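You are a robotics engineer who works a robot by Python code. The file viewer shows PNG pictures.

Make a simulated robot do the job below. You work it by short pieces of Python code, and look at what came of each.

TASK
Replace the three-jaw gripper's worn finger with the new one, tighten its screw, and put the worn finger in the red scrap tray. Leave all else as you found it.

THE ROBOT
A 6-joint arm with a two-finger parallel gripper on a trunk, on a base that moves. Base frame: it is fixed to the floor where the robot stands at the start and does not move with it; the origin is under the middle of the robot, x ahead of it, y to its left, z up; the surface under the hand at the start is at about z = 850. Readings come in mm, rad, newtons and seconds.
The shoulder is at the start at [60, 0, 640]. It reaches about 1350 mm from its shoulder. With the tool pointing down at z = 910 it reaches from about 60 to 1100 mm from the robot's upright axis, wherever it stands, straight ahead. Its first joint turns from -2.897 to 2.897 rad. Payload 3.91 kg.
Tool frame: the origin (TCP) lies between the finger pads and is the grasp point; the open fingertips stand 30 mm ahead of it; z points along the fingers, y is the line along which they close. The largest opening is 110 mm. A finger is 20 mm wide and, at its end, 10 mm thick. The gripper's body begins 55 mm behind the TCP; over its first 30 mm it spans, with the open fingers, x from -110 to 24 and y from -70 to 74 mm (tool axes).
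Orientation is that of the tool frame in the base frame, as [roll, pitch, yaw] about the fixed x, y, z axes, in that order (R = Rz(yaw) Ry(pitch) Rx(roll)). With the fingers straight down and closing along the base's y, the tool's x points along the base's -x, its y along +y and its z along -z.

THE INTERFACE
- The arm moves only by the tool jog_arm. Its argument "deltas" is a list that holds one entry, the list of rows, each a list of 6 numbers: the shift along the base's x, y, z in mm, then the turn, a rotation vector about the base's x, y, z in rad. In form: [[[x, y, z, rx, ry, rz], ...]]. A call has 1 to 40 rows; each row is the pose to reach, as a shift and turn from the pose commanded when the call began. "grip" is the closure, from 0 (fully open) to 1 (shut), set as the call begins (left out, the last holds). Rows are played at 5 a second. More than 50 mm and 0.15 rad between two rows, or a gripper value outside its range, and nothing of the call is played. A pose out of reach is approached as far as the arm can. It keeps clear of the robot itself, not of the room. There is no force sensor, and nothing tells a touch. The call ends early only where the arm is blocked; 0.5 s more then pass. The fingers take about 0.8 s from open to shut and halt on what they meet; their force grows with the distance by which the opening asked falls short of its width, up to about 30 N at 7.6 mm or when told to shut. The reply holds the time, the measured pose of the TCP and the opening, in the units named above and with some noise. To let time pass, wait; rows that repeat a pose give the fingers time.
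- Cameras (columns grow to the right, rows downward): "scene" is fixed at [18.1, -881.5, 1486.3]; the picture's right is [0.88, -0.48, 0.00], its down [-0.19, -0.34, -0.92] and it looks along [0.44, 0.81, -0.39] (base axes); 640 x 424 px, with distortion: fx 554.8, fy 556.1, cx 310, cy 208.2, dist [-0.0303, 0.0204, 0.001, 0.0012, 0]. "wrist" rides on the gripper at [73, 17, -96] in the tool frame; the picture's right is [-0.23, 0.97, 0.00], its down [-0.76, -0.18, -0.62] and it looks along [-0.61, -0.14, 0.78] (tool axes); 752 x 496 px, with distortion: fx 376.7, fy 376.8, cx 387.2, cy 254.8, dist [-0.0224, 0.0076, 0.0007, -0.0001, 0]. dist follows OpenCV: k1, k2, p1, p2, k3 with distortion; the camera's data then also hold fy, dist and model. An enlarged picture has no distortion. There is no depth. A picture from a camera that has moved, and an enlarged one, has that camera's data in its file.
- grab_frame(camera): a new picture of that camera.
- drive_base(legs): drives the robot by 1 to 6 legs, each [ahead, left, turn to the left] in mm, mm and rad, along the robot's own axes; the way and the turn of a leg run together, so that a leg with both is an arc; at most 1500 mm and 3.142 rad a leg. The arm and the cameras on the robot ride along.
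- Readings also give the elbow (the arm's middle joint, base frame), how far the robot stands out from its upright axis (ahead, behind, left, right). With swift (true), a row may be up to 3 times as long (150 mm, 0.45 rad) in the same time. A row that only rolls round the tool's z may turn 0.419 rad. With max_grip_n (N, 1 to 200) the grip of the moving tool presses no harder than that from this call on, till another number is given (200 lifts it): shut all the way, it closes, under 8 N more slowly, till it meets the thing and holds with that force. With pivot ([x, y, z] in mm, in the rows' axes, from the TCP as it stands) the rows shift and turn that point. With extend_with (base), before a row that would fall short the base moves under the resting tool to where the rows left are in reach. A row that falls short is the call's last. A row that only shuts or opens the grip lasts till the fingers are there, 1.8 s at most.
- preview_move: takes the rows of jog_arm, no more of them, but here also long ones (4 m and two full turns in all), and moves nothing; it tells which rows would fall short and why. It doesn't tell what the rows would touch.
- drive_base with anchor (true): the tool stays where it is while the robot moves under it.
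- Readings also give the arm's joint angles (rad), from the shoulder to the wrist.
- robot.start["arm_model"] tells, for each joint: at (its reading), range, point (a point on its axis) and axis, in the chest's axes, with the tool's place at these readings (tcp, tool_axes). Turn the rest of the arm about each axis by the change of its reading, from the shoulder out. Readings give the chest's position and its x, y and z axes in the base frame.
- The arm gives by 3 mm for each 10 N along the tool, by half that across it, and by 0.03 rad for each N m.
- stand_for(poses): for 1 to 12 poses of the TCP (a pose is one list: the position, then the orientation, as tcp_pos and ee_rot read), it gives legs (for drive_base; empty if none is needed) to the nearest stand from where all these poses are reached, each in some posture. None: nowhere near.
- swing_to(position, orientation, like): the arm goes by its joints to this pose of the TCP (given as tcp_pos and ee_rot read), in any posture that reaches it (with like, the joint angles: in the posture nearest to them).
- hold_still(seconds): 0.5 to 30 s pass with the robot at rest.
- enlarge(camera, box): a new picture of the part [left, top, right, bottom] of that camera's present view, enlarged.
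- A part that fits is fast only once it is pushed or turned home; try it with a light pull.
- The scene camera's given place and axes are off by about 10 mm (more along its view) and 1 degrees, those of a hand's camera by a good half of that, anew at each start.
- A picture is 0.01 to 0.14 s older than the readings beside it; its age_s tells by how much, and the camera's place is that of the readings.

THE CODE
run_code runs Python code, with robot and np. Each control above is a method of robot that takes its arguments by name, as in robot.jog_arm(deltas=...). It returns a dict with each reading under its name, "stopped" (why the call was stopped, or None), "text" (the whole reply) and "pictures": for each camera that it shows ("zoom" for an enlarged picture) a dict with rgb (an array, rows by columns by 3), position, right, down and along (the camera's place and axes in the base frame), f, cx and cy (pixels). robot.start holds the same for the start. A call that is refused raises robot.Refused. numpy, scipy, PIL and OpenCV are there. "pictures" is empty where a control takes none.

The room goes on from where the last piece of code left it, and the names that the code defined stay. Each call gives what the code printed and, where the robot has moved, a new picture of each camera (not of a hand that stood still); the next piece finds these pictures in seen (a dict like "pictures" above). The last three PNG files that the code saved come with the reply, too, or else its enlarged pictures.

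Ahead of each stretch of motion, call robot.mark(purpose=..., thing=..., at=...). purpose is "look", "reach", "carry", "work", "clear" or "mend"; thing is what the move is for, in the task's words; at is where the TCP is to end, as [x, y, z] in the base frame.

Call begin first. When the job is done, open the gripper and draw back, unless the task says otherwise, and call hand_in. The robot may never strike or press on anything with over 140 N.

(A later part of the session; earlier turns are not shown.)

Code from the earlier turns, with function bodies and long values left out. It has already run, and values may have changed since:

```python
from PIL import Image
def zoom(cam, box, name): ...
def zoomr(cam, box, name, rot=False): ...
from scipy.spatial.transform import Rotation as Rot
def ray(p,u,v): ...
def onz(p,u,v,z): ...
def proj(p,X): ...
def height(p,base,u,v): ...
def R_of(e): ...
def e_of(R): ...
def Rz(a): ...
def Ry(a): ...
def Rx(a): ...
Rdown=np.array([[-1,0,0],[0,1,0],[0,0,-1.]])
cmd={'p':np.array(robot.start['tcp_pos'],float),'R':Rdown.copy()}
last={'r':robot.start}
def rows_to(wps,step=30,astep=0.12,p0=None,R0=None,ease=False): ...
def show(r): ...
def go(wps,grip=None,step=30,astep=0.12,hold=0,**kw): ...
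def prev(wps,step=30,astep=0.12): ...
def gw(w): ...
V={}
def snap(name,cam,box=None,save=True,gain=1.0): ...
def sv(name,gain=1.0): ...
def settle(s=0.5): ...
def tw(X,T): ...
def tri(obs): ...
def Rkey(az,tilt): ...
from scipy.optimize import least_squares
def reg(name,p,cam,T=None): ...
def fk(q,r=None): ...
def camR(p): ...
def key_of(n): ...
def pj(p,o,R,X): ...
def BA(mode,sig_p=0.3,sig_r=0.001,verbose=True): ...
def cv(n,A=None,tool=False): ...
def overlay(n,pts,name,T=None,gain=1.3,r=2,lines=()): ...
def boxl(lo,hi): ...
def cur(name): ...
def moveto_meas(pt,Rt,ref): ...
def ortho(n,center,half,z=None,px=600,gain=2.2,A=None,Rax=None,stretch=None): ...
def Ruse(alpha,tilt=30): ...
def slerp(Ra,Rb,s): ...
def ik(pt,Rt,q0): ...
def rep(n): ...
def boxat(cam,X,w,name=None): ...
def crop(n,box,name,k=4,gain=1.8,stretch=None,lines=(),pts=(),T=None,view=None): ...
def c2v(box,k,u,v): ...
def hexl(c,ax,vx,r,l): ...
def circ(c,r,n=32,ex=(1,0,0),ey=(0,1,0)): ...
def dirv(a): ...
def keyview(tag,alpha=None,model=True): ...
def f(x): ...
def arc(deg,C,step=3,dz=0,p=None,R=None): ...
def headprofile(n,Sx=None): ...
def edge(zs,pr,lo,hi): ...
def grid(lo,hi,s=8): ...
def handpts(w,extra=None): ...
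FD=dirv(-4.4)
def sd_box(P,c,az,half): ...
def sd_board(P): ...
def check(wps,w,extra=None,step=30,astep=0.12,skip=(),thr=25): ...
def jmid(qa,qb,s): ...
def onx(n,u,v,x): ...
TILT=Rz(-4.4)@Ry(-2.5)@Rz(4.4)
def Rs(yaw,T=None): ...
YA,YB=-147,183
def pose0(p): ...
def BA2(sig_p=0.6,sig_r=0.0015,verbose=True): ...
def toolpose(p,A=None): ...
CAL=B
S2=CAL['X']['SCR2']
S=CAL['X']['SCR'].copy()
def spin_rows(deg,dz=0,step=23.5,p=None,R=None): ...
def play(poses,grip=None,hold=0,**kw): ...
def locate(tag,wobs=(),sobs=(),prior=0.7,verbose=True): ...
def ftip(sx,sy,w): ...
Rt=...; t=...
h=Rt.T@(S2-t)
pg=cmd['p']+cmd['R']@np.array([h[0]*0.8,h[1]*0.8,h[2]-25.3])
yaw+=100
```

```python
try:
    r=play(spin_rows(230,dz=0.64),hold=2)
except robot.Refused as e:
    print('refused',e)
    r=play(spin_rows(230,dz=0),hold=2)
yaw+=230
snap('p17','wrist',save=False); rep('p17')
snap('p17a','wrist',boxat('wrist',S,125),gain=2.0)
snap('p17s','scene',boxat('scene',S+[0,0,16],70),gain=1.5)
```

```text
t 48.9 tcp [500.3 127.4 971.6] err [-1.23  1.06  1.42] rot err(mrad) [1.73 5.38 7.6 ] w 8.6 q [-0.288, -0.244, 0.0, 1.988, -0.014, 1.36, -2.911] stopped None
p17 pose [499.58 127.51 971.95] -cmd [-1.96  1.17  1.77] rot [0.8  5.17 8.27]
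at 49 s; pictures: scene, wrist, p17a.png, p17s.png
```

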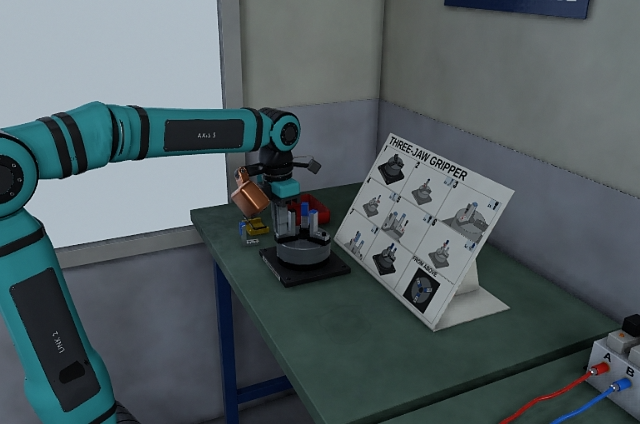

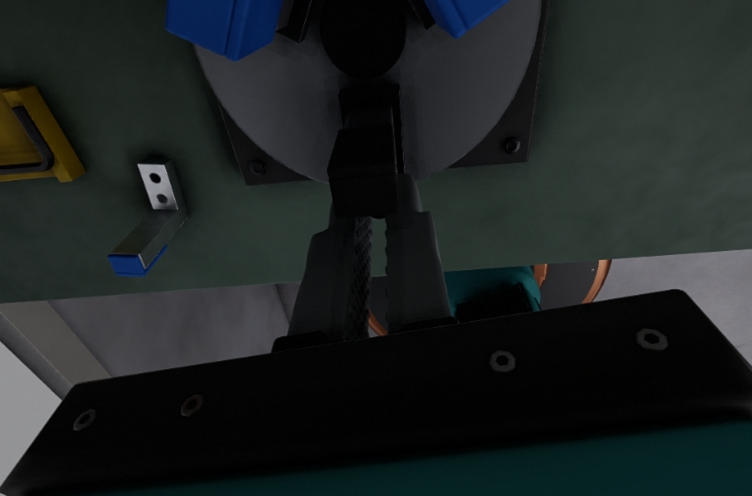

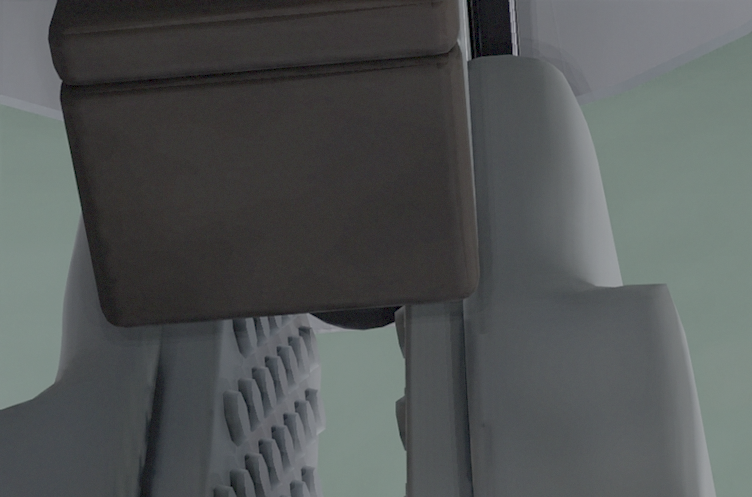

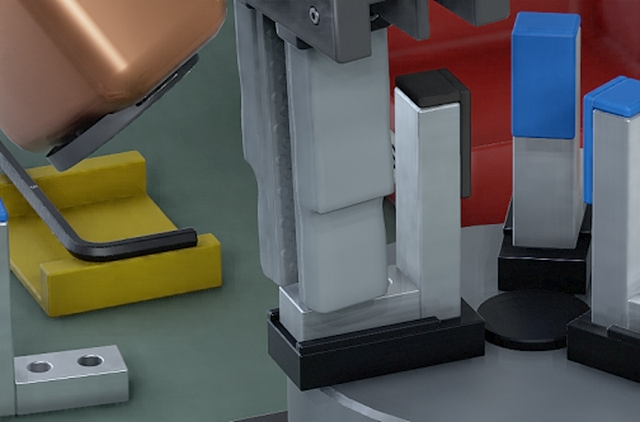

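```python
UP=-TILT@Rdown[:,2]
def rewind(deg,dz=0.0,lift=8.0,out=4.0,w=14,first=24,lastd=8):
    p0=cmd['p'].copy();R0=cmd['R'].copy(); up=-R0[:,2]; sg=np.sign(deg)
    def P(a,h,o): return (p0+up*h-FD*o, Rot.from_rotvec(up*np.radians(sg*a)).as_matrix()@R0)
    A=abs(deg)
    poses=[P(0,0,0),P(0,0,0),P(first/3,lift*0.5,0),P(2*first/3,lift,out*0.25),P(first,lift,out)]
    n=int(np.ceil((A-first-lastd)/23.6))
    poses+=[P(first+(A-first-lastd)*i/n,lift,out) for i in range(1,n+1)]
    poses+=[P(A-lastd/2,lift,out/2),P(A,lift*0.9,0)]
    return poses,[P(A,lift*0.45+dz*0.5,0),P(A,dz,0)]
a,b=rewind(-330)
r=play(a+b,grip=gw(14),hold=2); yaw-=330
snap('p18','wrist',save=False); rep('p18')
snap('p18a','wrist',boxat('wrist',S,125),gain=2.0)
snap('p18s','scene',boxat('scene',S+[0,0,16],70),gain=1.5,save=False)
Image.fromarray(np.hstack([crop(n,[260,200,400,340],None,k=4,gain=1.6) for n in('p15s','p18s')])).save('o1.png')
```

```text
t 54.3 tcp [500.8 127.9 972. ] err [-0.73  1.56  1.82] rot err(mrad) [-3.74  1.93  0.51] w 13.5 q [-0.291, -0.244, 0.0, 1.988, -0.019, 1.358, 2.859] stopped None
p18 pose [500.12 127.85 971.97] -cmd [-1.41  1.51  1.79] rot [-3.99  2.58  1.21]
at 54 s; pictures: scene, wrist, p18a.png, o1.png
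```

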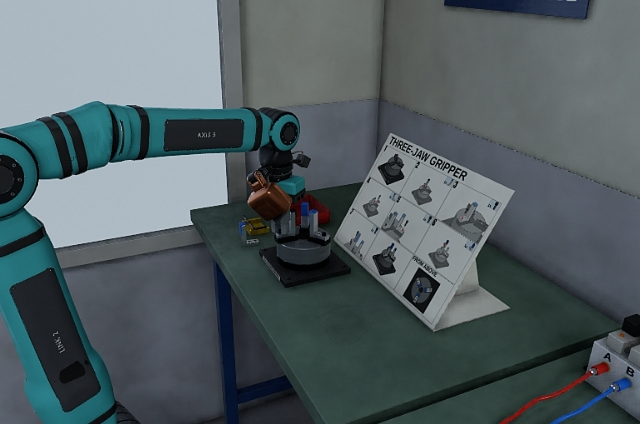

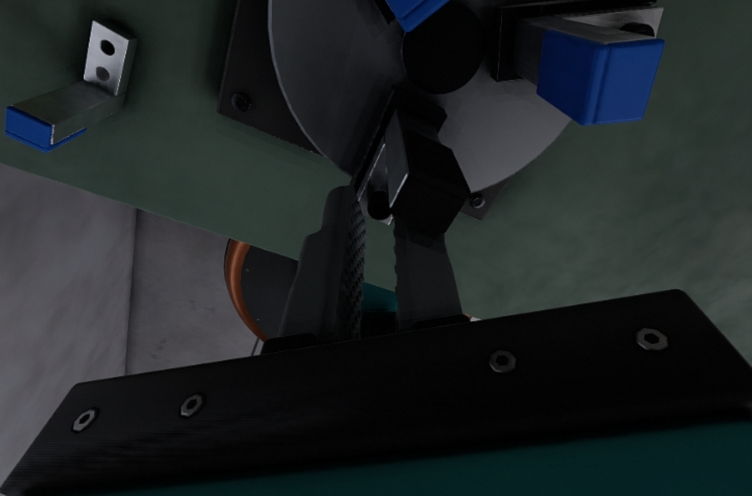

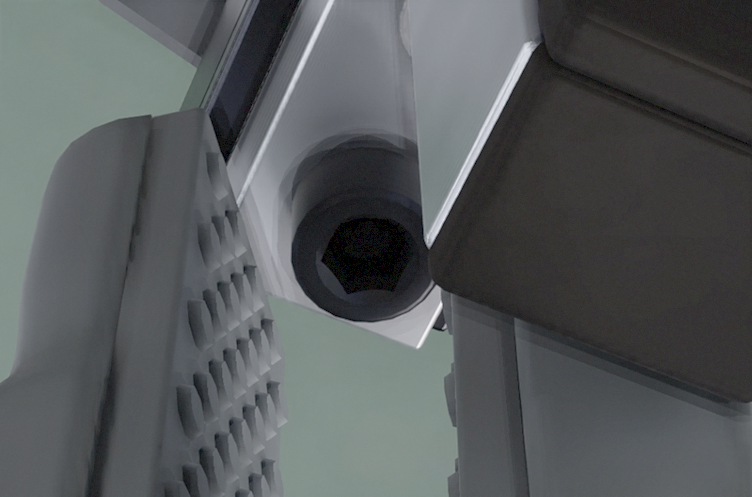

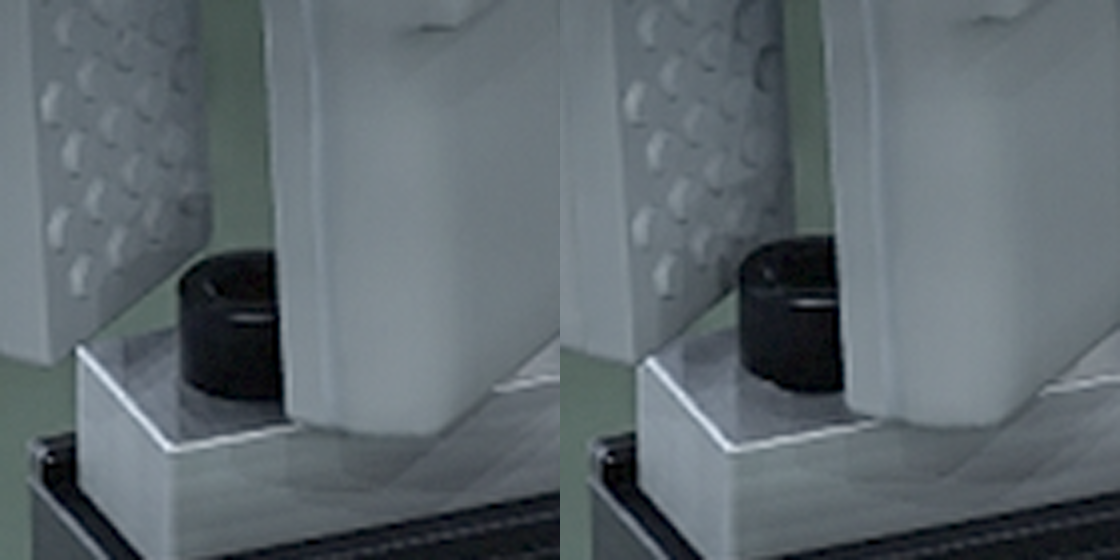

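```python
def head_top_row(n):
    g=V[n]['rgb'][235:300,312:322].astype(float).mean(2).mean(1)
    k=np.argmax(g<18); a,b_=g[k-3],g[k+1]; h=0.5*(a+b_)
    for j in range(k-3,k+2):
        if g[j]>=h>g[j+1]: return 235+j+(g[j]-h)/(g[j]-g[j+1])
base_row=head_top_row('p15s'); print(base_row, (base_row-head_top_row('p18s'))/3.54)
turned=404
def stroke_out(tag,dz=0.92):
    global turned
    play([(cmd['p'].copy(),cmd['R'].copy())],grip=1.0,hold=0)
    r=play(spin_rows(330,dz=dz),hold=0); turned+=330
    a,b=rewind(-330)
    r=play(a+b,grip=gw(14),hold=1)
    snap(tag+'s','scene',boxat('scene',S+[0,0,16],70),save=False)
    print(tag,'turned',turned,'rise',0.2+(base_row-head_top_row(tag+'s'))/3.54)
robot.mark(purpose="work",thing="unscrew the worn finger's screw",at=[float(x) for x in cmd['p']+[0,0,2]])
stroke_out('p19'); stroke_out('p20')
snap('p20a','wrist',boxat('wrist',S,125),gain=2.0)
Image.fromarray(np.hstack([crop(n,[260,200,380,340],None,k=3,gain=1.6) for n in('p18s','p19s','p20s')])).save('o1.png')
```

```text
262.6721044045677 0.9578684758665752
t 54.9 tcp [500.9 127.6 971.9] err [-0.63  1.26  1.72] rot err(mrad) [-2.65  0.26  0.51] w 8.7 q [-0.29, -0.244, 0.0, 1.988, -0.019, 1.358, 2.859] stopped None
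t 58.6 tcp [500.7 125.7 973. ] err [-0.79 -0.64  1.9 ] rot err(mrad) [2.84 3.43 4.64] w 8.9 q [-0.286, -0.244, 0.0, 1.986, -0.012, 1.361, -2.909] stopped None
t 63.6 tcp [499.3 126.4 974.1] err [-2.19  0.06  3.  ] rot err(mrad) [-0.97  1.35 -0.42] w 14.4 q [-0.288, -0.246, 0.0, 1.986, -0.017, 1.36, 2.859] stopped None
p19 turned 734 rise 2.096113564758923
t 64.2 tcp [500.1 126.9 972.6] err [-1.39  0.56  1.5 ] rot err(mrad) [-2.06  3.02 -0.42] w 8.6 q [-0.288, -0.246, 0.0, 1.986, -0.017, 1.361, 2.859] stopped None
t 67.9 tcp [499.6 127.3 972.9] err [-1.85  0.96  0.88] rot err(mrad) [2.62 7.43 5.64] w 8.5 q [-0.286, -0.244, 0.0, 1.984, -0.012, 1.365, -2.909] stopped None
t 72.9 tcp [500.9 125.9 974.1] err [-0.55 -0.44  2.08] rot err(mrad) [ 0.71  2.44 -0.35] w 13.8 q [-0.288, -0.244, 0.0, 1.984, -0.016, 1.361, 2.857] stopped None
p20 turned 1064 rise 3.088188626525712
at 73 s; pictures: scene, wrist, p20a.png, o1.png
```

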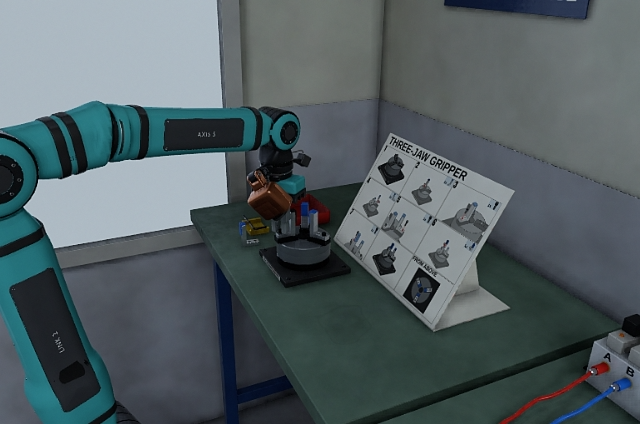

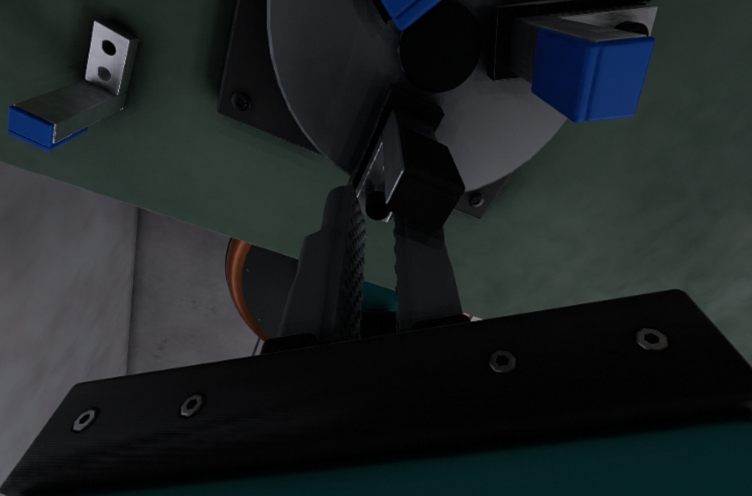

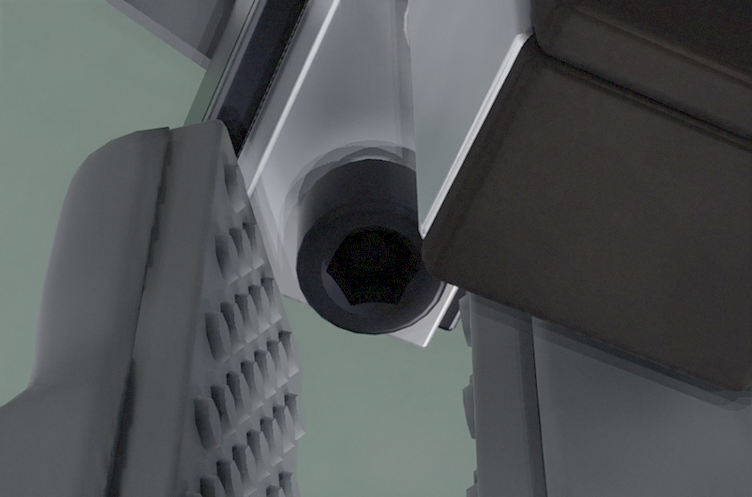

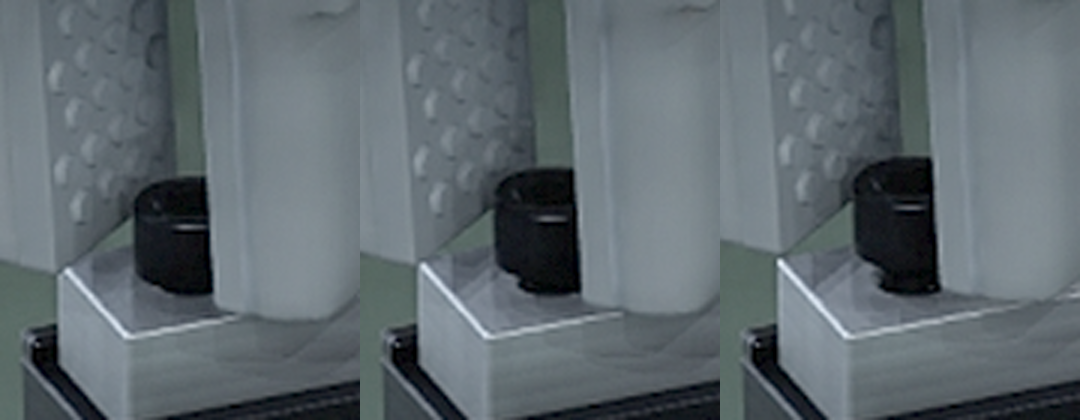

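```python
robot.mark(purpose="work",thing="unscrew the worn finger's screw",at=[float(x) for x in cmd['p']+[0,0,2]])
stroke_out('p21')
rise=0.2+(base_row-head_top_row('p21s'))/3.54
if rise>3.7: stroke_out('p22'); tg='p22'
else: tg='p21'
snap(tg+'a','wrist',boxat('wrist',S,125),gain=2.0)
Image.fromarray(np.hstack([crop(n,[260,200,380,340],None,k=3,gain=1.6) for n in('p20s','p21s',tg+'s')])).save('o1.png')
```

```text
t 73.5 tcp [500.6 126.3 973.9] err [-0.85 -0.04  1.88] rot err(mrad) [2.38 3.53 0.71] w 8.8 q [-0.288, -0.244, 0.0, 1.984, -0.014, 1.361, 2.857] stopped None
t 77.2 tcp [501.1 126.2 975.1] err [-0.31 -0.15  2.16] rot err(mrad) [0.63 7.32 5.56] w 8.4 q [-0.286, -0.244, 0.0, 1.983, -0.012, 1.367, -2.909] stopped None
t 82.3 tcp [500.8 126.6 974.6] err [-0.61  0.25  1.66] rot err(mrad) [-4.03  0.55  1.48] w 14.2 q [-0.29, -0.244, 0.0, 1.981, -0.019, 1.363, 2.855] stopped None
p21 turned 1394 rise 3.9952875523228966
t 82.8 tcp [501.6 127.2 974.1] err [0.19 0.85 1.16] rot err(mrad) [-1.77  4.41  1.61] w 8.9 q [-0.29, -0.243, 0.0, 1.981, -0.017, 1.365, 2.857] stopped None
t 86.5 tcp [500.9 127.2 975.7] err [-0.47  0.85  1.84] rot err(mrad) [ 1.12 -1.67 -1.44] w 8.7 q [-0.29, -0.246, 0.0, 1.983, -0.017, 1.361, -2.902] stopped None
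t 91.6 tcp [500.6 127.7 975.9] err [-0.77  1.35  2.04] rot err(mrad) [-4.28  2.77  1.51] w 13.7 q [-0.291, -0.246, 0.0, 1.981, -0.019, 1.365, 2.859] stopped None
p22 turned 1724 rise 5.003002471507616
at 92 s; pictures: scene, wrist, p22a.png, o1.png
```

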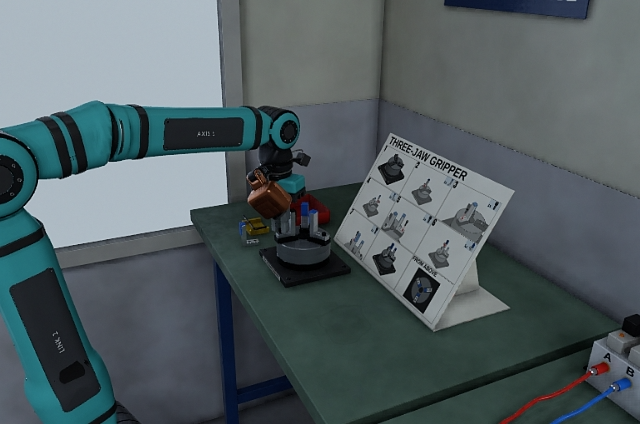

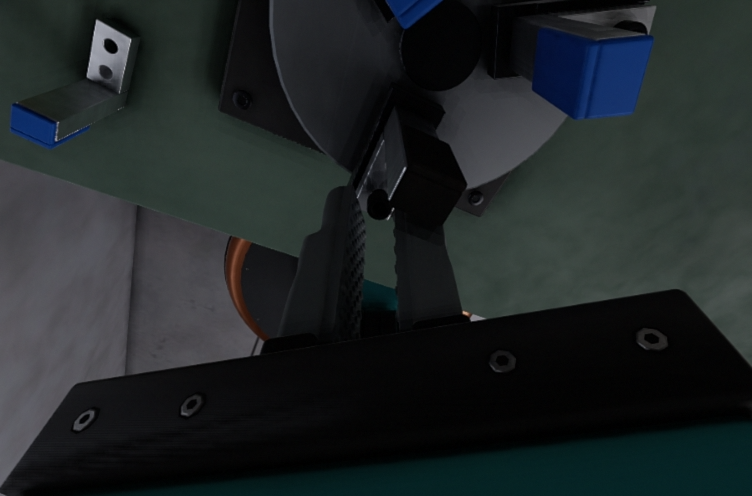

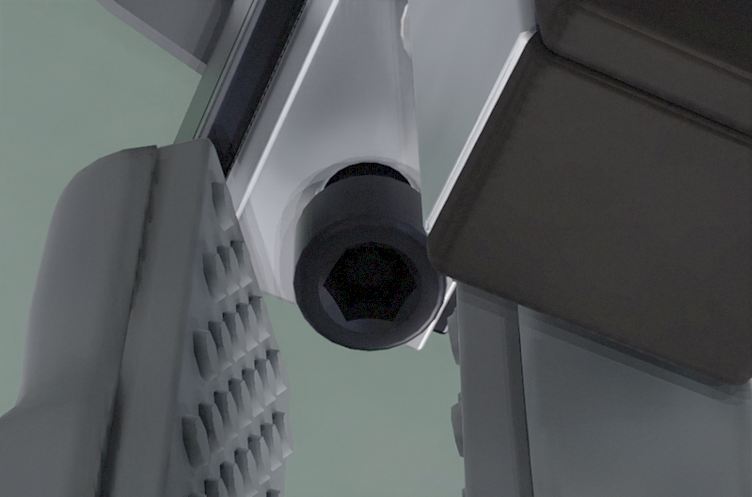

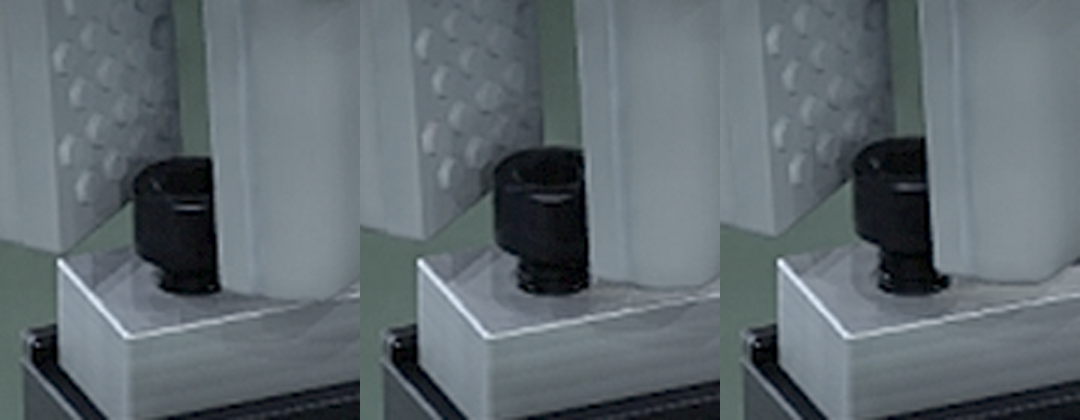

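```python
play([(cmd['p']-0.6*UP,cmd['R'].copy())],grip=1.0,hold=1)
snap('p23a','wrist',boxat('wrist',S+[0,0,5],125),save=False)
pstart=cmd['p'].copy()
r=play(spin_rows(300,dz=0.83+3.2),hold=2); turned+=300; yaw=YA+300
snap('p24','wrist',save=False); rep('p24')
snap('p24a','wrist',[315,165,440,248],gain=2.2)
snap('p24s','scene',boxat('scene',S+[0,0,16],70),gain=1.6)
```

```text
t 92.3 tcp [500.7 127.5 975.7] err [-0.7   1.15  2.44] rot err(mrad) [-4.28  2.77  1.51] w 8.7 q [-0.29, -0.244, 0.0, 1.983, -0.019, 1.365, 2.857] stopped None
t 95.6 tcp [499.2 128.  979.3] err [-2.02  1.64  2.01] rot err(mrad) [-0.49 -0.56  4.57] w 8.6 q [-0.291, -0.248, 0.0, 1.979, -0.019, 1.368, -2.379] stopped None
p24 pose [499.09 127.54 978.52] -cmd [-2.14  1.18  1.24] rot [-2.38 -0.31  4.45]
at 96 s; pictures: scene, wrist, p24a.png, p24s.png
```

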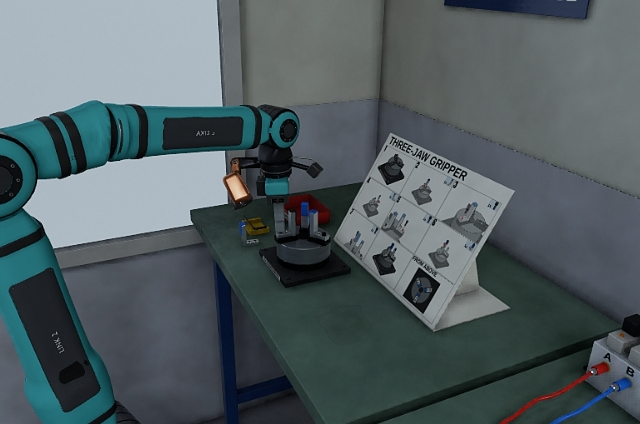

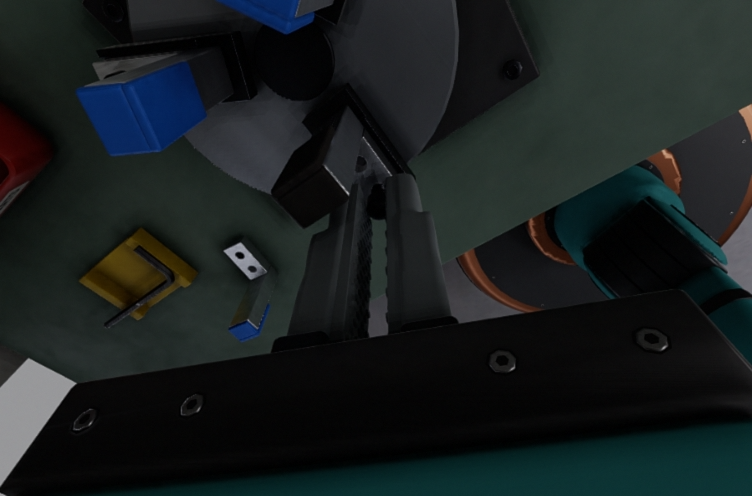

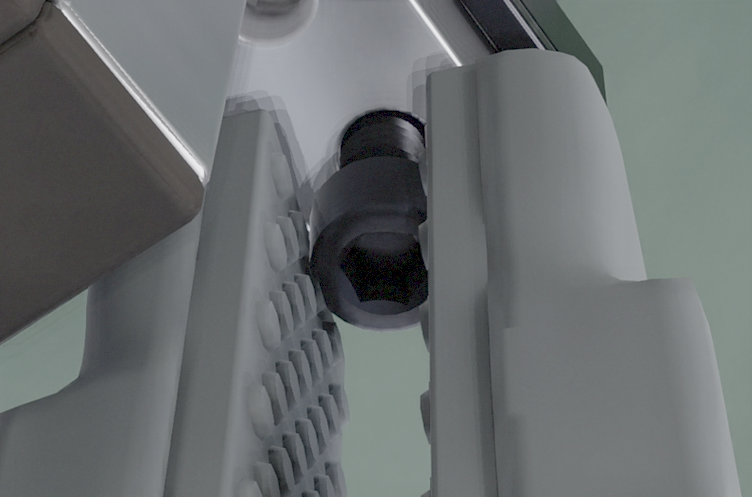

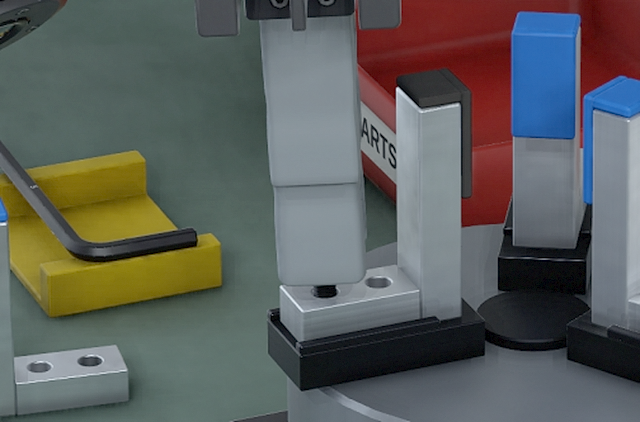

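```python
def on_axis(n,u,v,rad=0.0):
    """tool z where the ray passes at distance rad from the tool axis (camera side)"""
    o,d=ray(cv(n,tool=True),u,v); h=d[:2]/np.linalg.norm(d[:2]); s=(-(o[:2]@h)-rad)/np.linalg.norm(d[:2]); return o+s*d
print('now top',on_axis('p24a',382,270),'bottom edge',on_axis('p24a',382,157,5),'hole edge',on_axis('p24a',384,108,3.4))
sv('p23a',2.2)
print('p22',on_axis('p22a',370,285),on_axis('p22a',368,175,5),on_axis('p22a',368,161,3.4))
```

```text
now top [ 0.02 -0.08 24.  ] bottom edge [ 4.89  1.06 29.47] hole edge [ 3.33  0.71 39.09]
p22 [-0.08  0.3  24.75] [ 4.82  1.32 29.83] [ 3.28  0.9  34.6 ]
at 96 s; pictures: p23a.png
```

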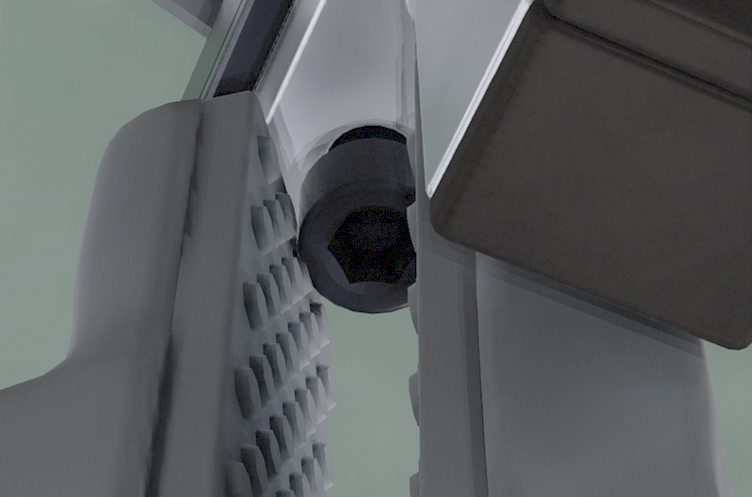

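```python
pScrewFree=(cmd['p'].copy(),cmd['R'].copy())
H2=CAL['X']['H2']
robot.mark(purpose="carry",thing="screw to the new finger's outer hole",at=[float(x) for x in H2+[0,0,36]])
p0=cmd['p'].copy()
r=go([(p0+[0,0,9],cmd['R'],3),(p0+[-1,0,20],cmd['R'],6)],hold=2)
snap('p25','wrist',save=False); rep('p25')
snap('p25a','wrist',[315,135,440,218],gain=2.2)
snap('p25s','scene',boxat('scene',S+[0,0,16],70),gain=1.6,save=False)
crop('p25s',[250,160,410,320],'o1.png',k=5,gain=1.6);
```

```text
t 97.1 tcp [498.8 127.  998.9] err [-1.42  0.64  1.61] rot err(mrad) [-0.49 -0.56  2.57] w 8.6 q [-0.29, -0.25, 0.0, 1.944, -0.017, 1.405, -2.381] stopped None
p25 pose [498.61 127.82 998.65] -cmd [-1.62  1.46  1.36] rot [-1.79 -0.32  3.06]
at 97 s; pictures: scene, wrist, p25a.png, o1.png
```

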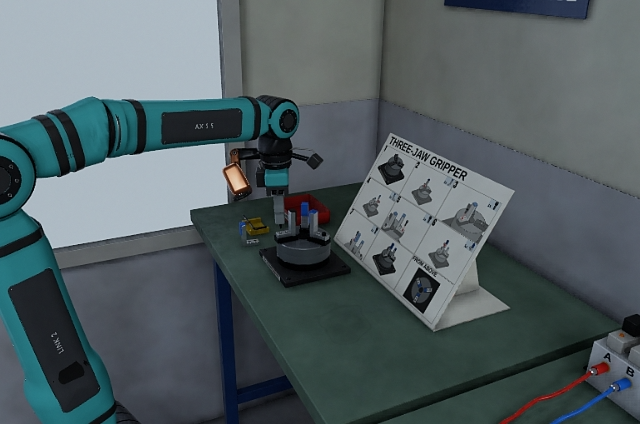

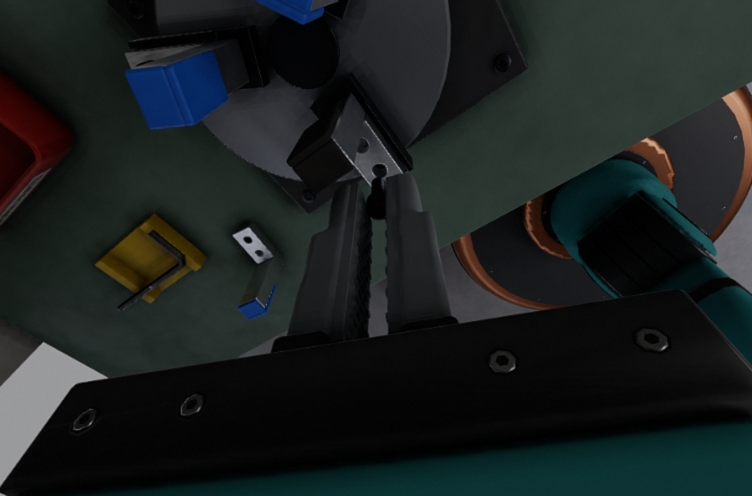

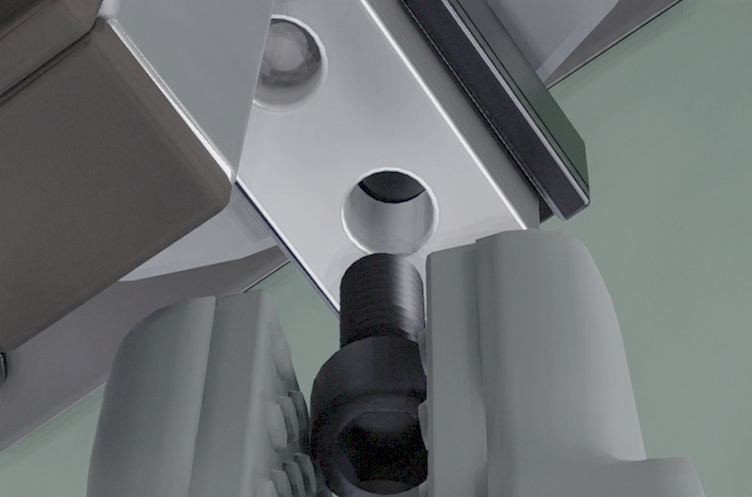

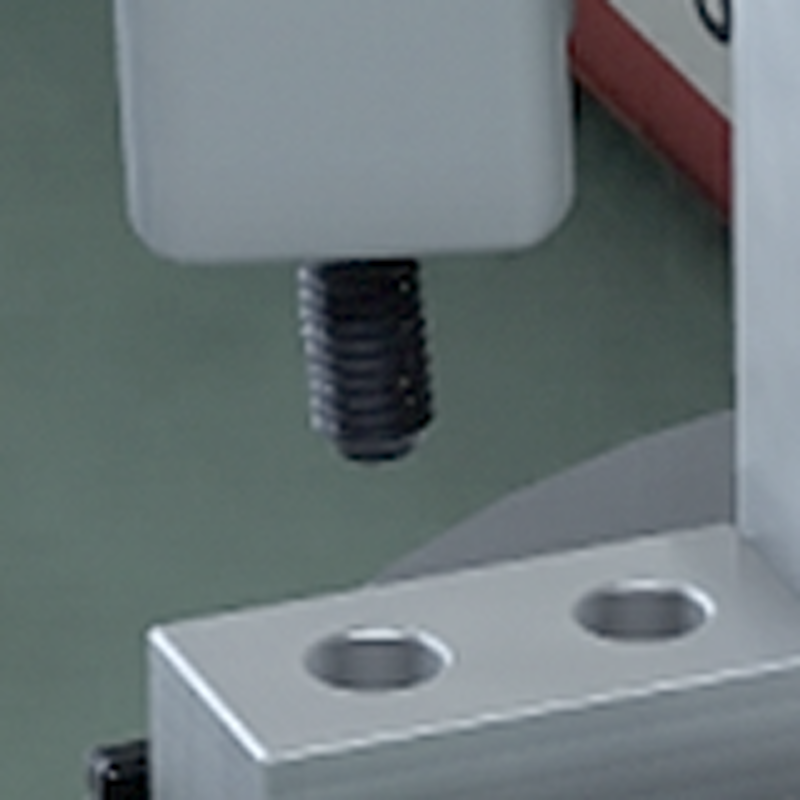

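```python
# screw tip in the tool frame
b=[250,160]
t,Rt=locate('p25',[('p25a',390,212,np.r_[S[:2],939.1]),('p25a',279,63,CAL['X']['PIN'])])
def f(x):
    ax=np.array([x[1],0,1.]);ax/=np.linalg.norm(ax); top=np.array([x[0],0,x[2]])
    e=list((proj(cv('p24a',tool=True),top)-(382,270))/2)
    ps=cv('p25s')
    for l,(u,v) in ((13,(359.5,275)),(20.3,(373.5,415))):
        e.append((proj(ps,t+Rt@(top+l*ax)+x[3]*ps['right'])[0]-c2v(b,5,u,v)[0])/0.3)
    fm=proj(ps,t+Rt@np.array([0,14,25])+x[3]*ps['right'])[0]; e.append((fm-c2v(b,5,350,200)[0])/0.5)
    return e
s=least_squares(f,[0,0,24,0]); print(s.x,s.fun)
axT=np.array([s.x[1],0,1]);axT/=np.linalg.norm(axT); topT=np.array([s.x[0],0,s.x[2]]); stipT=topT+22*axT; print('tip',stipT,np.degrees(s.x[1]))
Rn=Rz(160)@Rdown@Ry(-np.degrees(s.x[1])); print(Rn@axT)
off=np.array([-1.9,1.3,1.6])
ph=H2+[0,0,6]-Rn@stipT-off
p0=cmd['p'].copy();R0=cmd['R'].copy()
wps=[(p0+[-4,25,5],R0,15),([497,215,985],slerp(R0,Rn,0.6)),(ph+[2,-5,35],Rn),(ph+[0,0,10],Rn,14),(ph,Rn,6)]
scr=np.array([stipT])
check(wps,9,scr)
```

```text
res [ 0.87  0.09 -0.64 -0.33]
p25 pose [498.95 126.39 998.36] -cmd [-1.27  0.03  1.07] rot [-2.17 -0.39  3.14]
[-0.62  0.02 24.96  0.11] [ 1.86  0.09  0.83 -0.53 -0.49]
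tip [-0.14  0.   46.95] 1.2583648897702358
[-0.  0. -1.]
12 rows {('fing', 'up_worn'): (14.8, 0), ('fing', 'newf'): (12.1, 9), ('held', 'up_worn'): (24.7, 0), ('held', 'foot_worn'): (16.1, 0), ('held', 'table'): (15.0, 11), ('held', 'newf'): (22.8, 9)}
qmin [-0.54 -0.24  0.    1.91 -0.02  1.29 -2.35] qmax [-0.31 -0.11  0.    1.98  0.02  1.41 -2.26] end [-0.54 -0.11  0.    1.98  0.02  1.29 -2.26] max dq [0.04 0.02 0.   0.02 0.01 0.02 0.03]
at 97 s; pictures: none, as the robot has not moved
```

```python
Rn=Rz(160)@Rdown@Ry(-1.9)
stipT=np.array([0.3,0,46.4])
ph=H2+[0,0,6]-Rn@stipT-off
wps=[(p0+[-4,25,5],R0,15),([497,215,985],slerp(R0,Rn,0.6)),(ph+[2,-5,35],Rn),(ph+[0,0,10],Rn,14),(ph,Rn,5)]
r=go(wps,hold=3)
snap('p26','wrist',save=False); rep('p26')
snap('p26a','wrist',[315,135,440,218],gain=2.2)
snap('p26s','scene',boxat('scene',H2+[0,0,16],70),gain=1.6,save=False)
u=proj(cv('p26s'),H2).astype(int); bs=[u[0]-90,u[1]-110,u[0]+70,u[1]+50]; print(bs)
crop('p26s',bs,'o1.png',k=5,gain=1.6);
```

```text
t 100.2 tcp [500.5 265.9 911.9] err [0.27 0.41 1.49] rot err(mrad) [ 1.78  0.24 -1.99] w 8.6 q [-0.534, -0.113, 0.0, 1.981, 0.028, 1.293, -2.264] stopped None
p26 pose [499.62 266.59 911.69] -cmd [-0.61  1.09  1.28] rot [ 1.61  0.55 -1.92]
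[np.int64(228), np.int64(154), np.int64(388), np.int64(314)]
at 100 s; pictures: scene, wrist, p26a.png, o1.png
```

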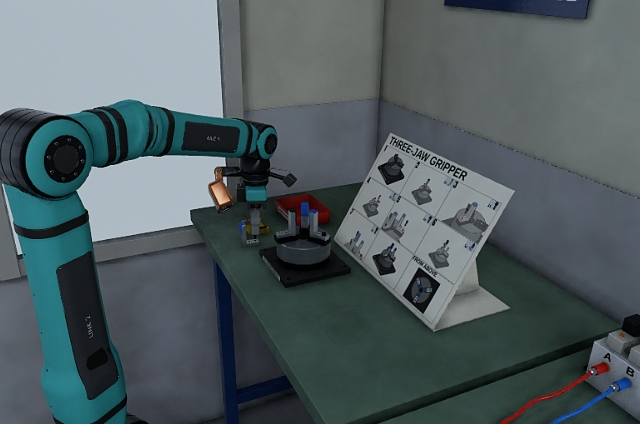

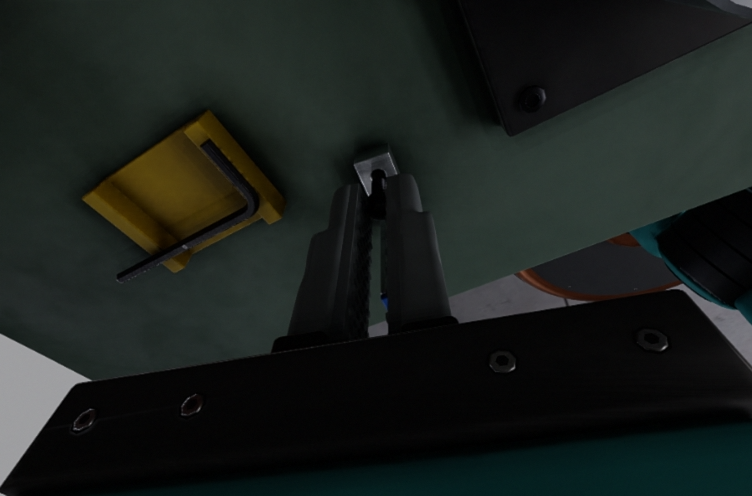

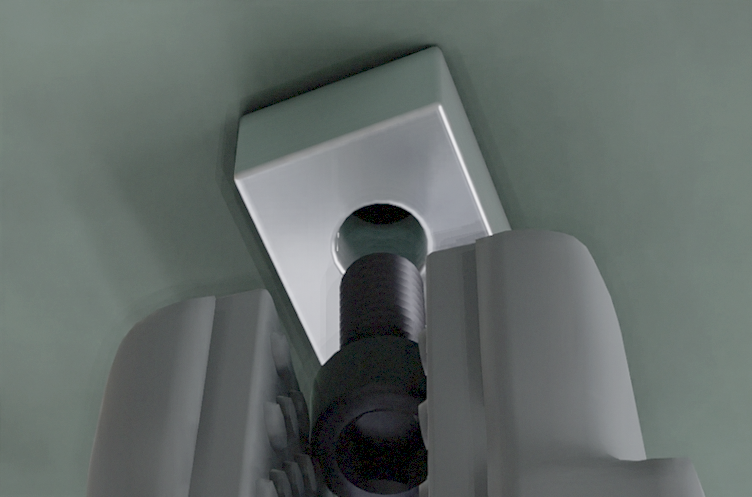

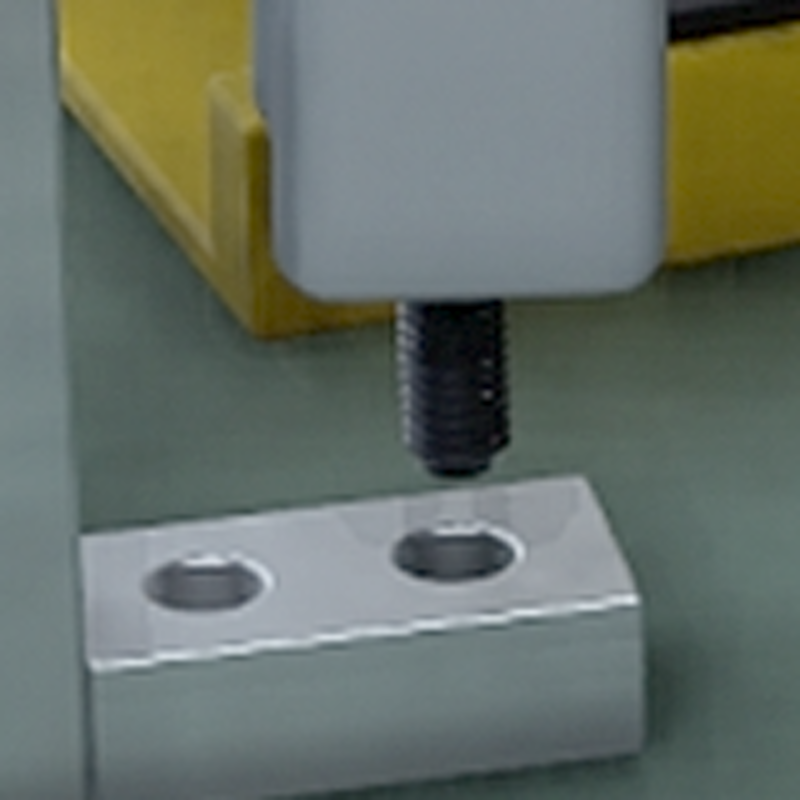

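```python
p0=cmd['p']+[-0.15,0.08,0]
r=go([(p0-[0,0,4],cmd['R'],2),(p0-[0,0,9],cmd['R'],1.7),(p0-[0,0,15.0],cmd['R'],2)],hold=2)
snap('p27','wrist',save=False); rep('p27')
snap('p27a','wrist',[315,135,440,218],gain=2.2)
snap('p27s','scene',boxat('scene',H2+[0,0,16],70),gain=1.6,save=False)
crop('p27s',bs,'o1.png',k=5,gain=1.6);
```

```text
t 102.5 tcp [499.  266.4 897.3] err [-1.08  0.83  1.89] rot err(mrad) [-0.27  0.99 -1.91] w 8.6 q [-0.536, -0.106, 0.0, 2.002, 0.028, 1.265, -2.264] stopped None
p27 pose [498.98 266.97 897.09] -cmd [-1.1   1.4   1.69] rot [ 0.59  1.75 -1.6 ]
at 103 s; pictures: scene, wrist, p27a.png, o1.png
```

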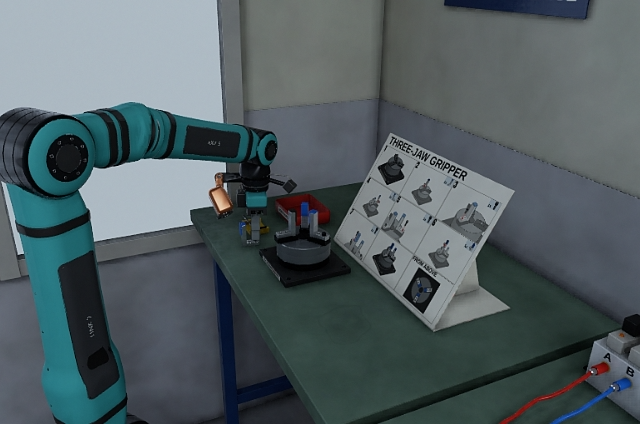

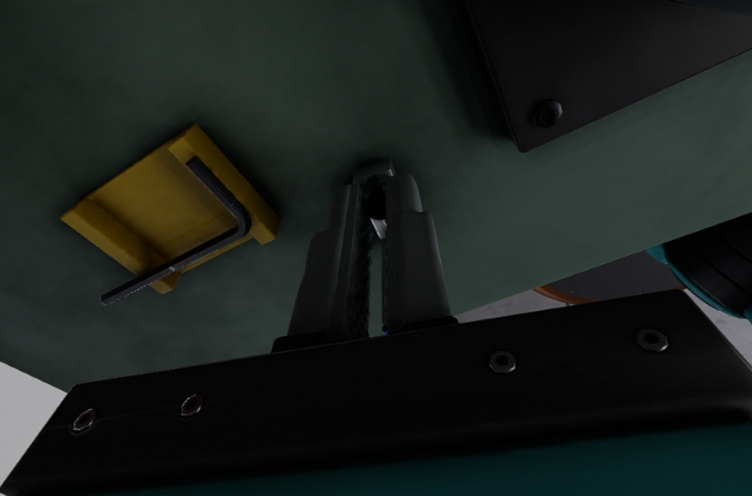

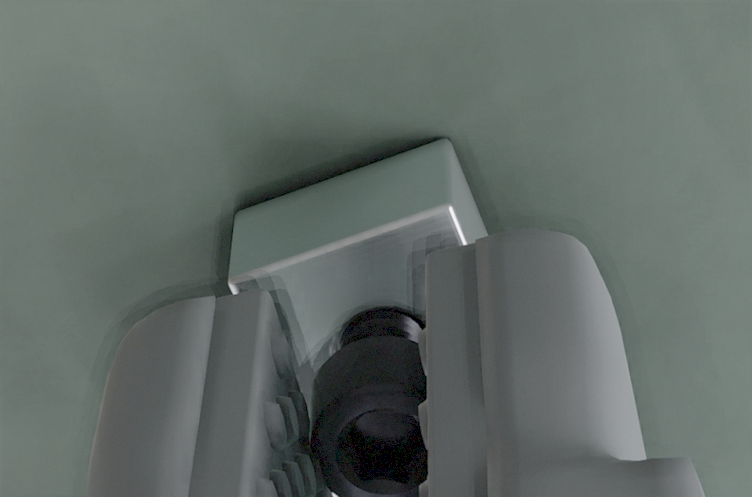

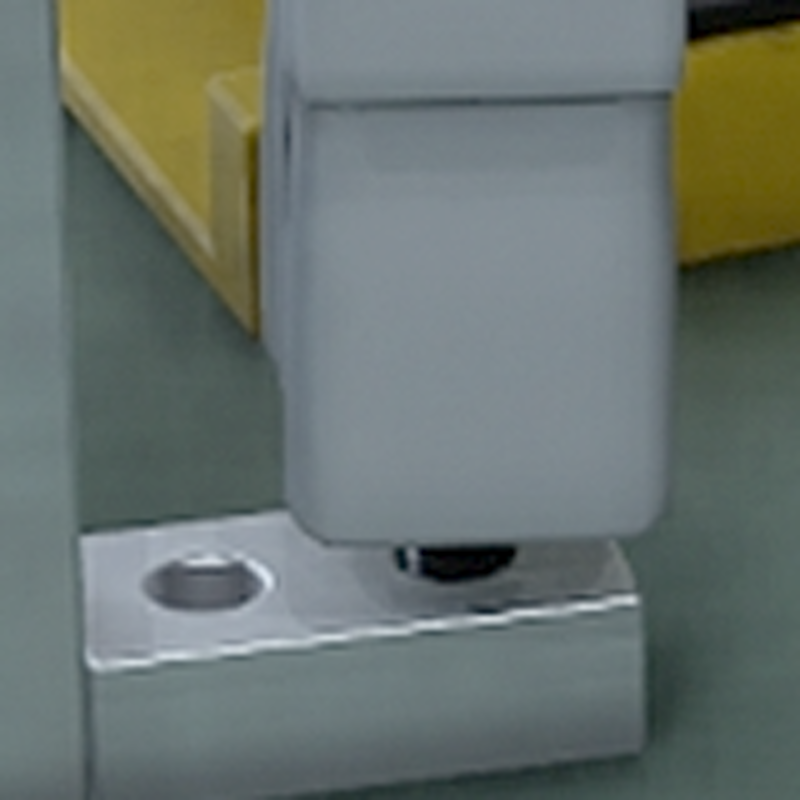

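```python
U=np.r_[S[:2]+28.0*FD[:2],987.0]
Rw=Rz(175.6)@Rdown
off=np.array([-1.5,0.8,1.5])
ph=U+[0,0,30+6]-off
p0=cmd['p'].copy();R0=cmd['R'].copy()
robot.mark(purpose="clear",thing="screw, left in the new finger",at=[float(x) for x in p0+[0,0,30]])
wps=[(p0,R0),(p0,R0),(p0+[0,0,8],R0,8),(p0+[3,-3,35],R0,27)]
r=go(wps,grip=gw(17))
robot.mark(purpose="reach",thing="worn finger",at=[float(x) for x in ph-[0,0,28]])
wps=[([510,235,1000],slerp(R0,Rw,0.4),40),([524,165,1035],Rw,40),(ph+[0,0,6],Rw,20),(ph,Rw,6)]
check(wps,26)
r=go(wps,grip=gw(26),hold=2)
snap('p28','wrist',save=False); rep('p28')
snap('p28a','wrist',[290,130,480,255],gain=2.2)
snap('p28s','scene',boxat('scene',U+[0,0,-10],70),gain=1.6)
snap('p28n','scene',boxat('scene',H2+[0,0,16],70),gain=1.6)
```

```text
t 104.3 tcp [500.8 263.8 932. ] err [-2.28  1.23  1.59] rot err(mrad) [ 1.27  4.69 -0.92] w 16.5 q [-0.529, -0.119, 0.0, 1.948, 0.028, 1.333, -2.269] stopped None
8 rows {('fing', 'up_worn'): (7.6, 7), ('fing', 'up_f2'): (11.2, 7), ('fing', 'up_f3'): (11.1, 7)}
qmin [-0.5  -0.18  0.    1.81  0.    1.39 -2.81] qmax [-0.26 -0.13  0.    1.9   0.02  1.5  -2.35] end [-0.26 -0.18  0.    1.85  0.    1.48 -2.81] max dq [0.07 0.02 0.   0.05 0.01 0.06 0.15]
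t 106.7 tcp [ 529.1  124.2 1021.5] err [-1.05  0.71  0.  ] rot err(mrad) [-1.66 -0.87 -0.21] w 25.5 q [-0.262, -0.188, 0.0, 1.847, -0.002, 1.48, -2.801] stopped None
p28 pose [ 529.69  124.48 1021.92] -cmd [-0.46  0.99  0.42] rot [-1.58 -1.31  0.13]
at 107 s; pictures: scene, wrist, p28a.png, p28s.png, p28n.png
```

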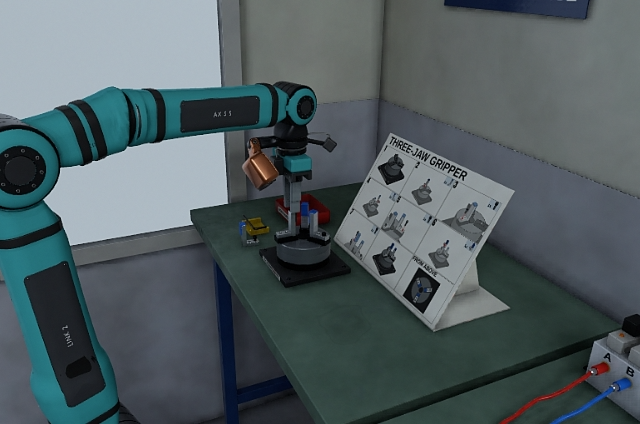

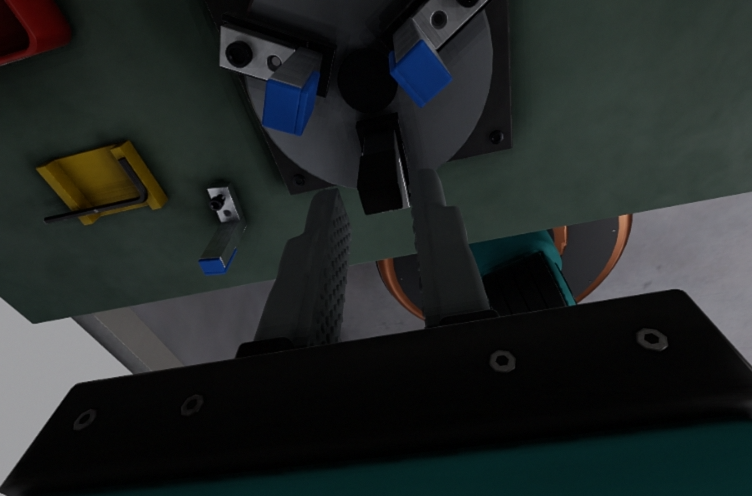

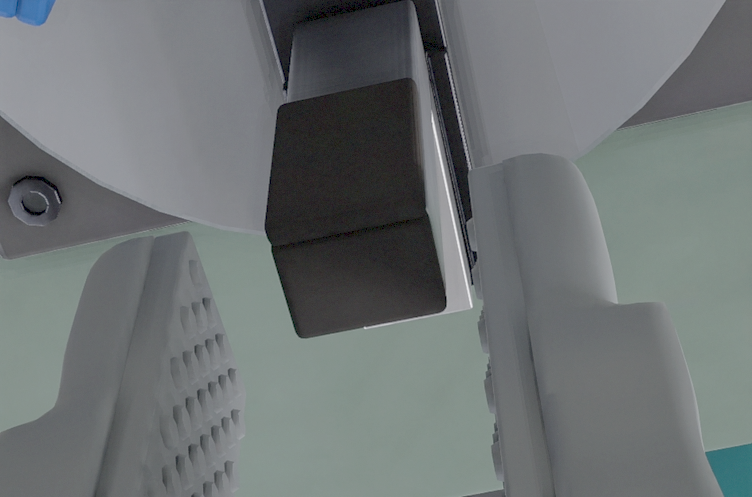

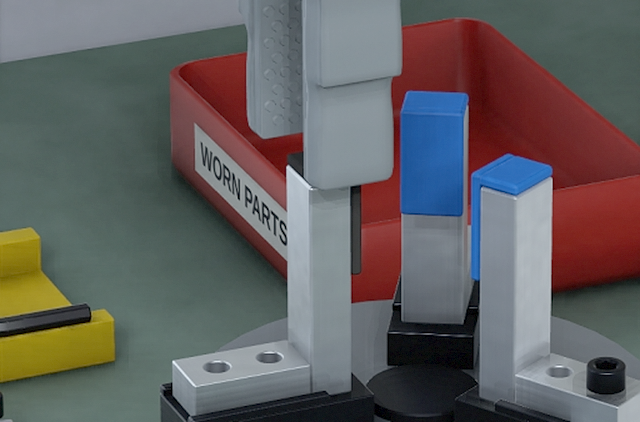

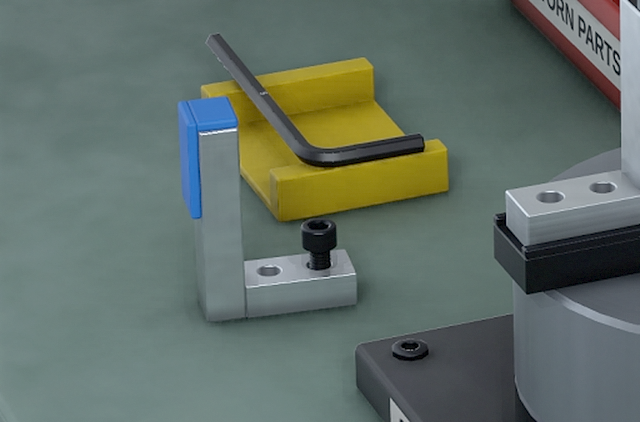

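```python
t,Rt=cur('p28'); zt=(Rt.T@(U-t))[2]
pc=cv('p28a',tool=True)
A_=[onz(pc,u,v,zt+0.5) for u,v in ((297,338),(448,311),(272,247),(427,217))]
print(zt,A_)
dy=np.mean([a[1] for a in A_]); dx=np.mean([a[0] for a in A_]); print(dx,dy)
pg=cmd['p']+cmd['R']@np.array([dx*0.5,dy,zt-8])
r=go([(pg,cmd['R'],8)],hold=1)
r=go([(pg,cmd['R'])],grip=1.0,hold=1)
snap('p29','wrist',save=False); rep('p29')
wornGrip=dict(p=cmd['p'].copy(),R=cmd['R'].copy(),t=cur('p29')[0])
robot.mark(purpose="work",thing="pull the worn finger off its pin",at=[float(x) for x in pg+[0,0,16]])
r=go([(pg+[0,0,8],cmd['R'],2),(pg+[0,0,16],cmd['R'],4)],hold=1)
snap('p30','wrist',save=False); rep('p30')
snap('p30s','scene',boxat('scene',U+[-10,0,-20],70),gain=1.8)
```

```text
34.91959927672802 [array([-7.84, -7.92, 35.42]), array([-8.24,  8.25, 35.42]), array([ 3.2 , -7.56, 35.42]), array([ 2.92,  8.38, 35.42])]
-2.490252305761725 0.28505413974523686
t 107.9 tcp [527.1 124.5 995.8] err [-1.79  1.2   1.22] rot err(mrad) [-1.66 -0.87 -0.21] w 25.5 q [-0.26, -0.192, 0.0, 1.899, -0.003, 1.433, -2.803] stopped None
t 108.6 tcp [526.7 124.9 996.3] err [-2.19  1.6   1.72] rot err(mrad) [-1.66 -0.87 -0.21] w 15.4 q [-0.262, -0.192, 0.0, 1.899, -0.003, 1.433, -2.801] stopped None
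p29 pose [526.64 124.53 996.14] -cmd [-2.24  1.23  1.56] rot [-2.14 -0.83  0.05]
t 110.3 tcp [ 527.6  124.  1010.6] err [-1.29  0.7   0.02] rot err(mrad) [-1.66 -0.87 -0.21] w 15.4 q [-0.262, -0.192, 0.0, 1.871, -0.003, 1.461, -2.803] stopped None
p30 pose [ 527.26  123.4  1011.21] -cmd [-1.63  0.11  0.63] rot [-1.88 -1.33 -0.68]
at 110 s; pictures: scene, wrist, p30s.png
```

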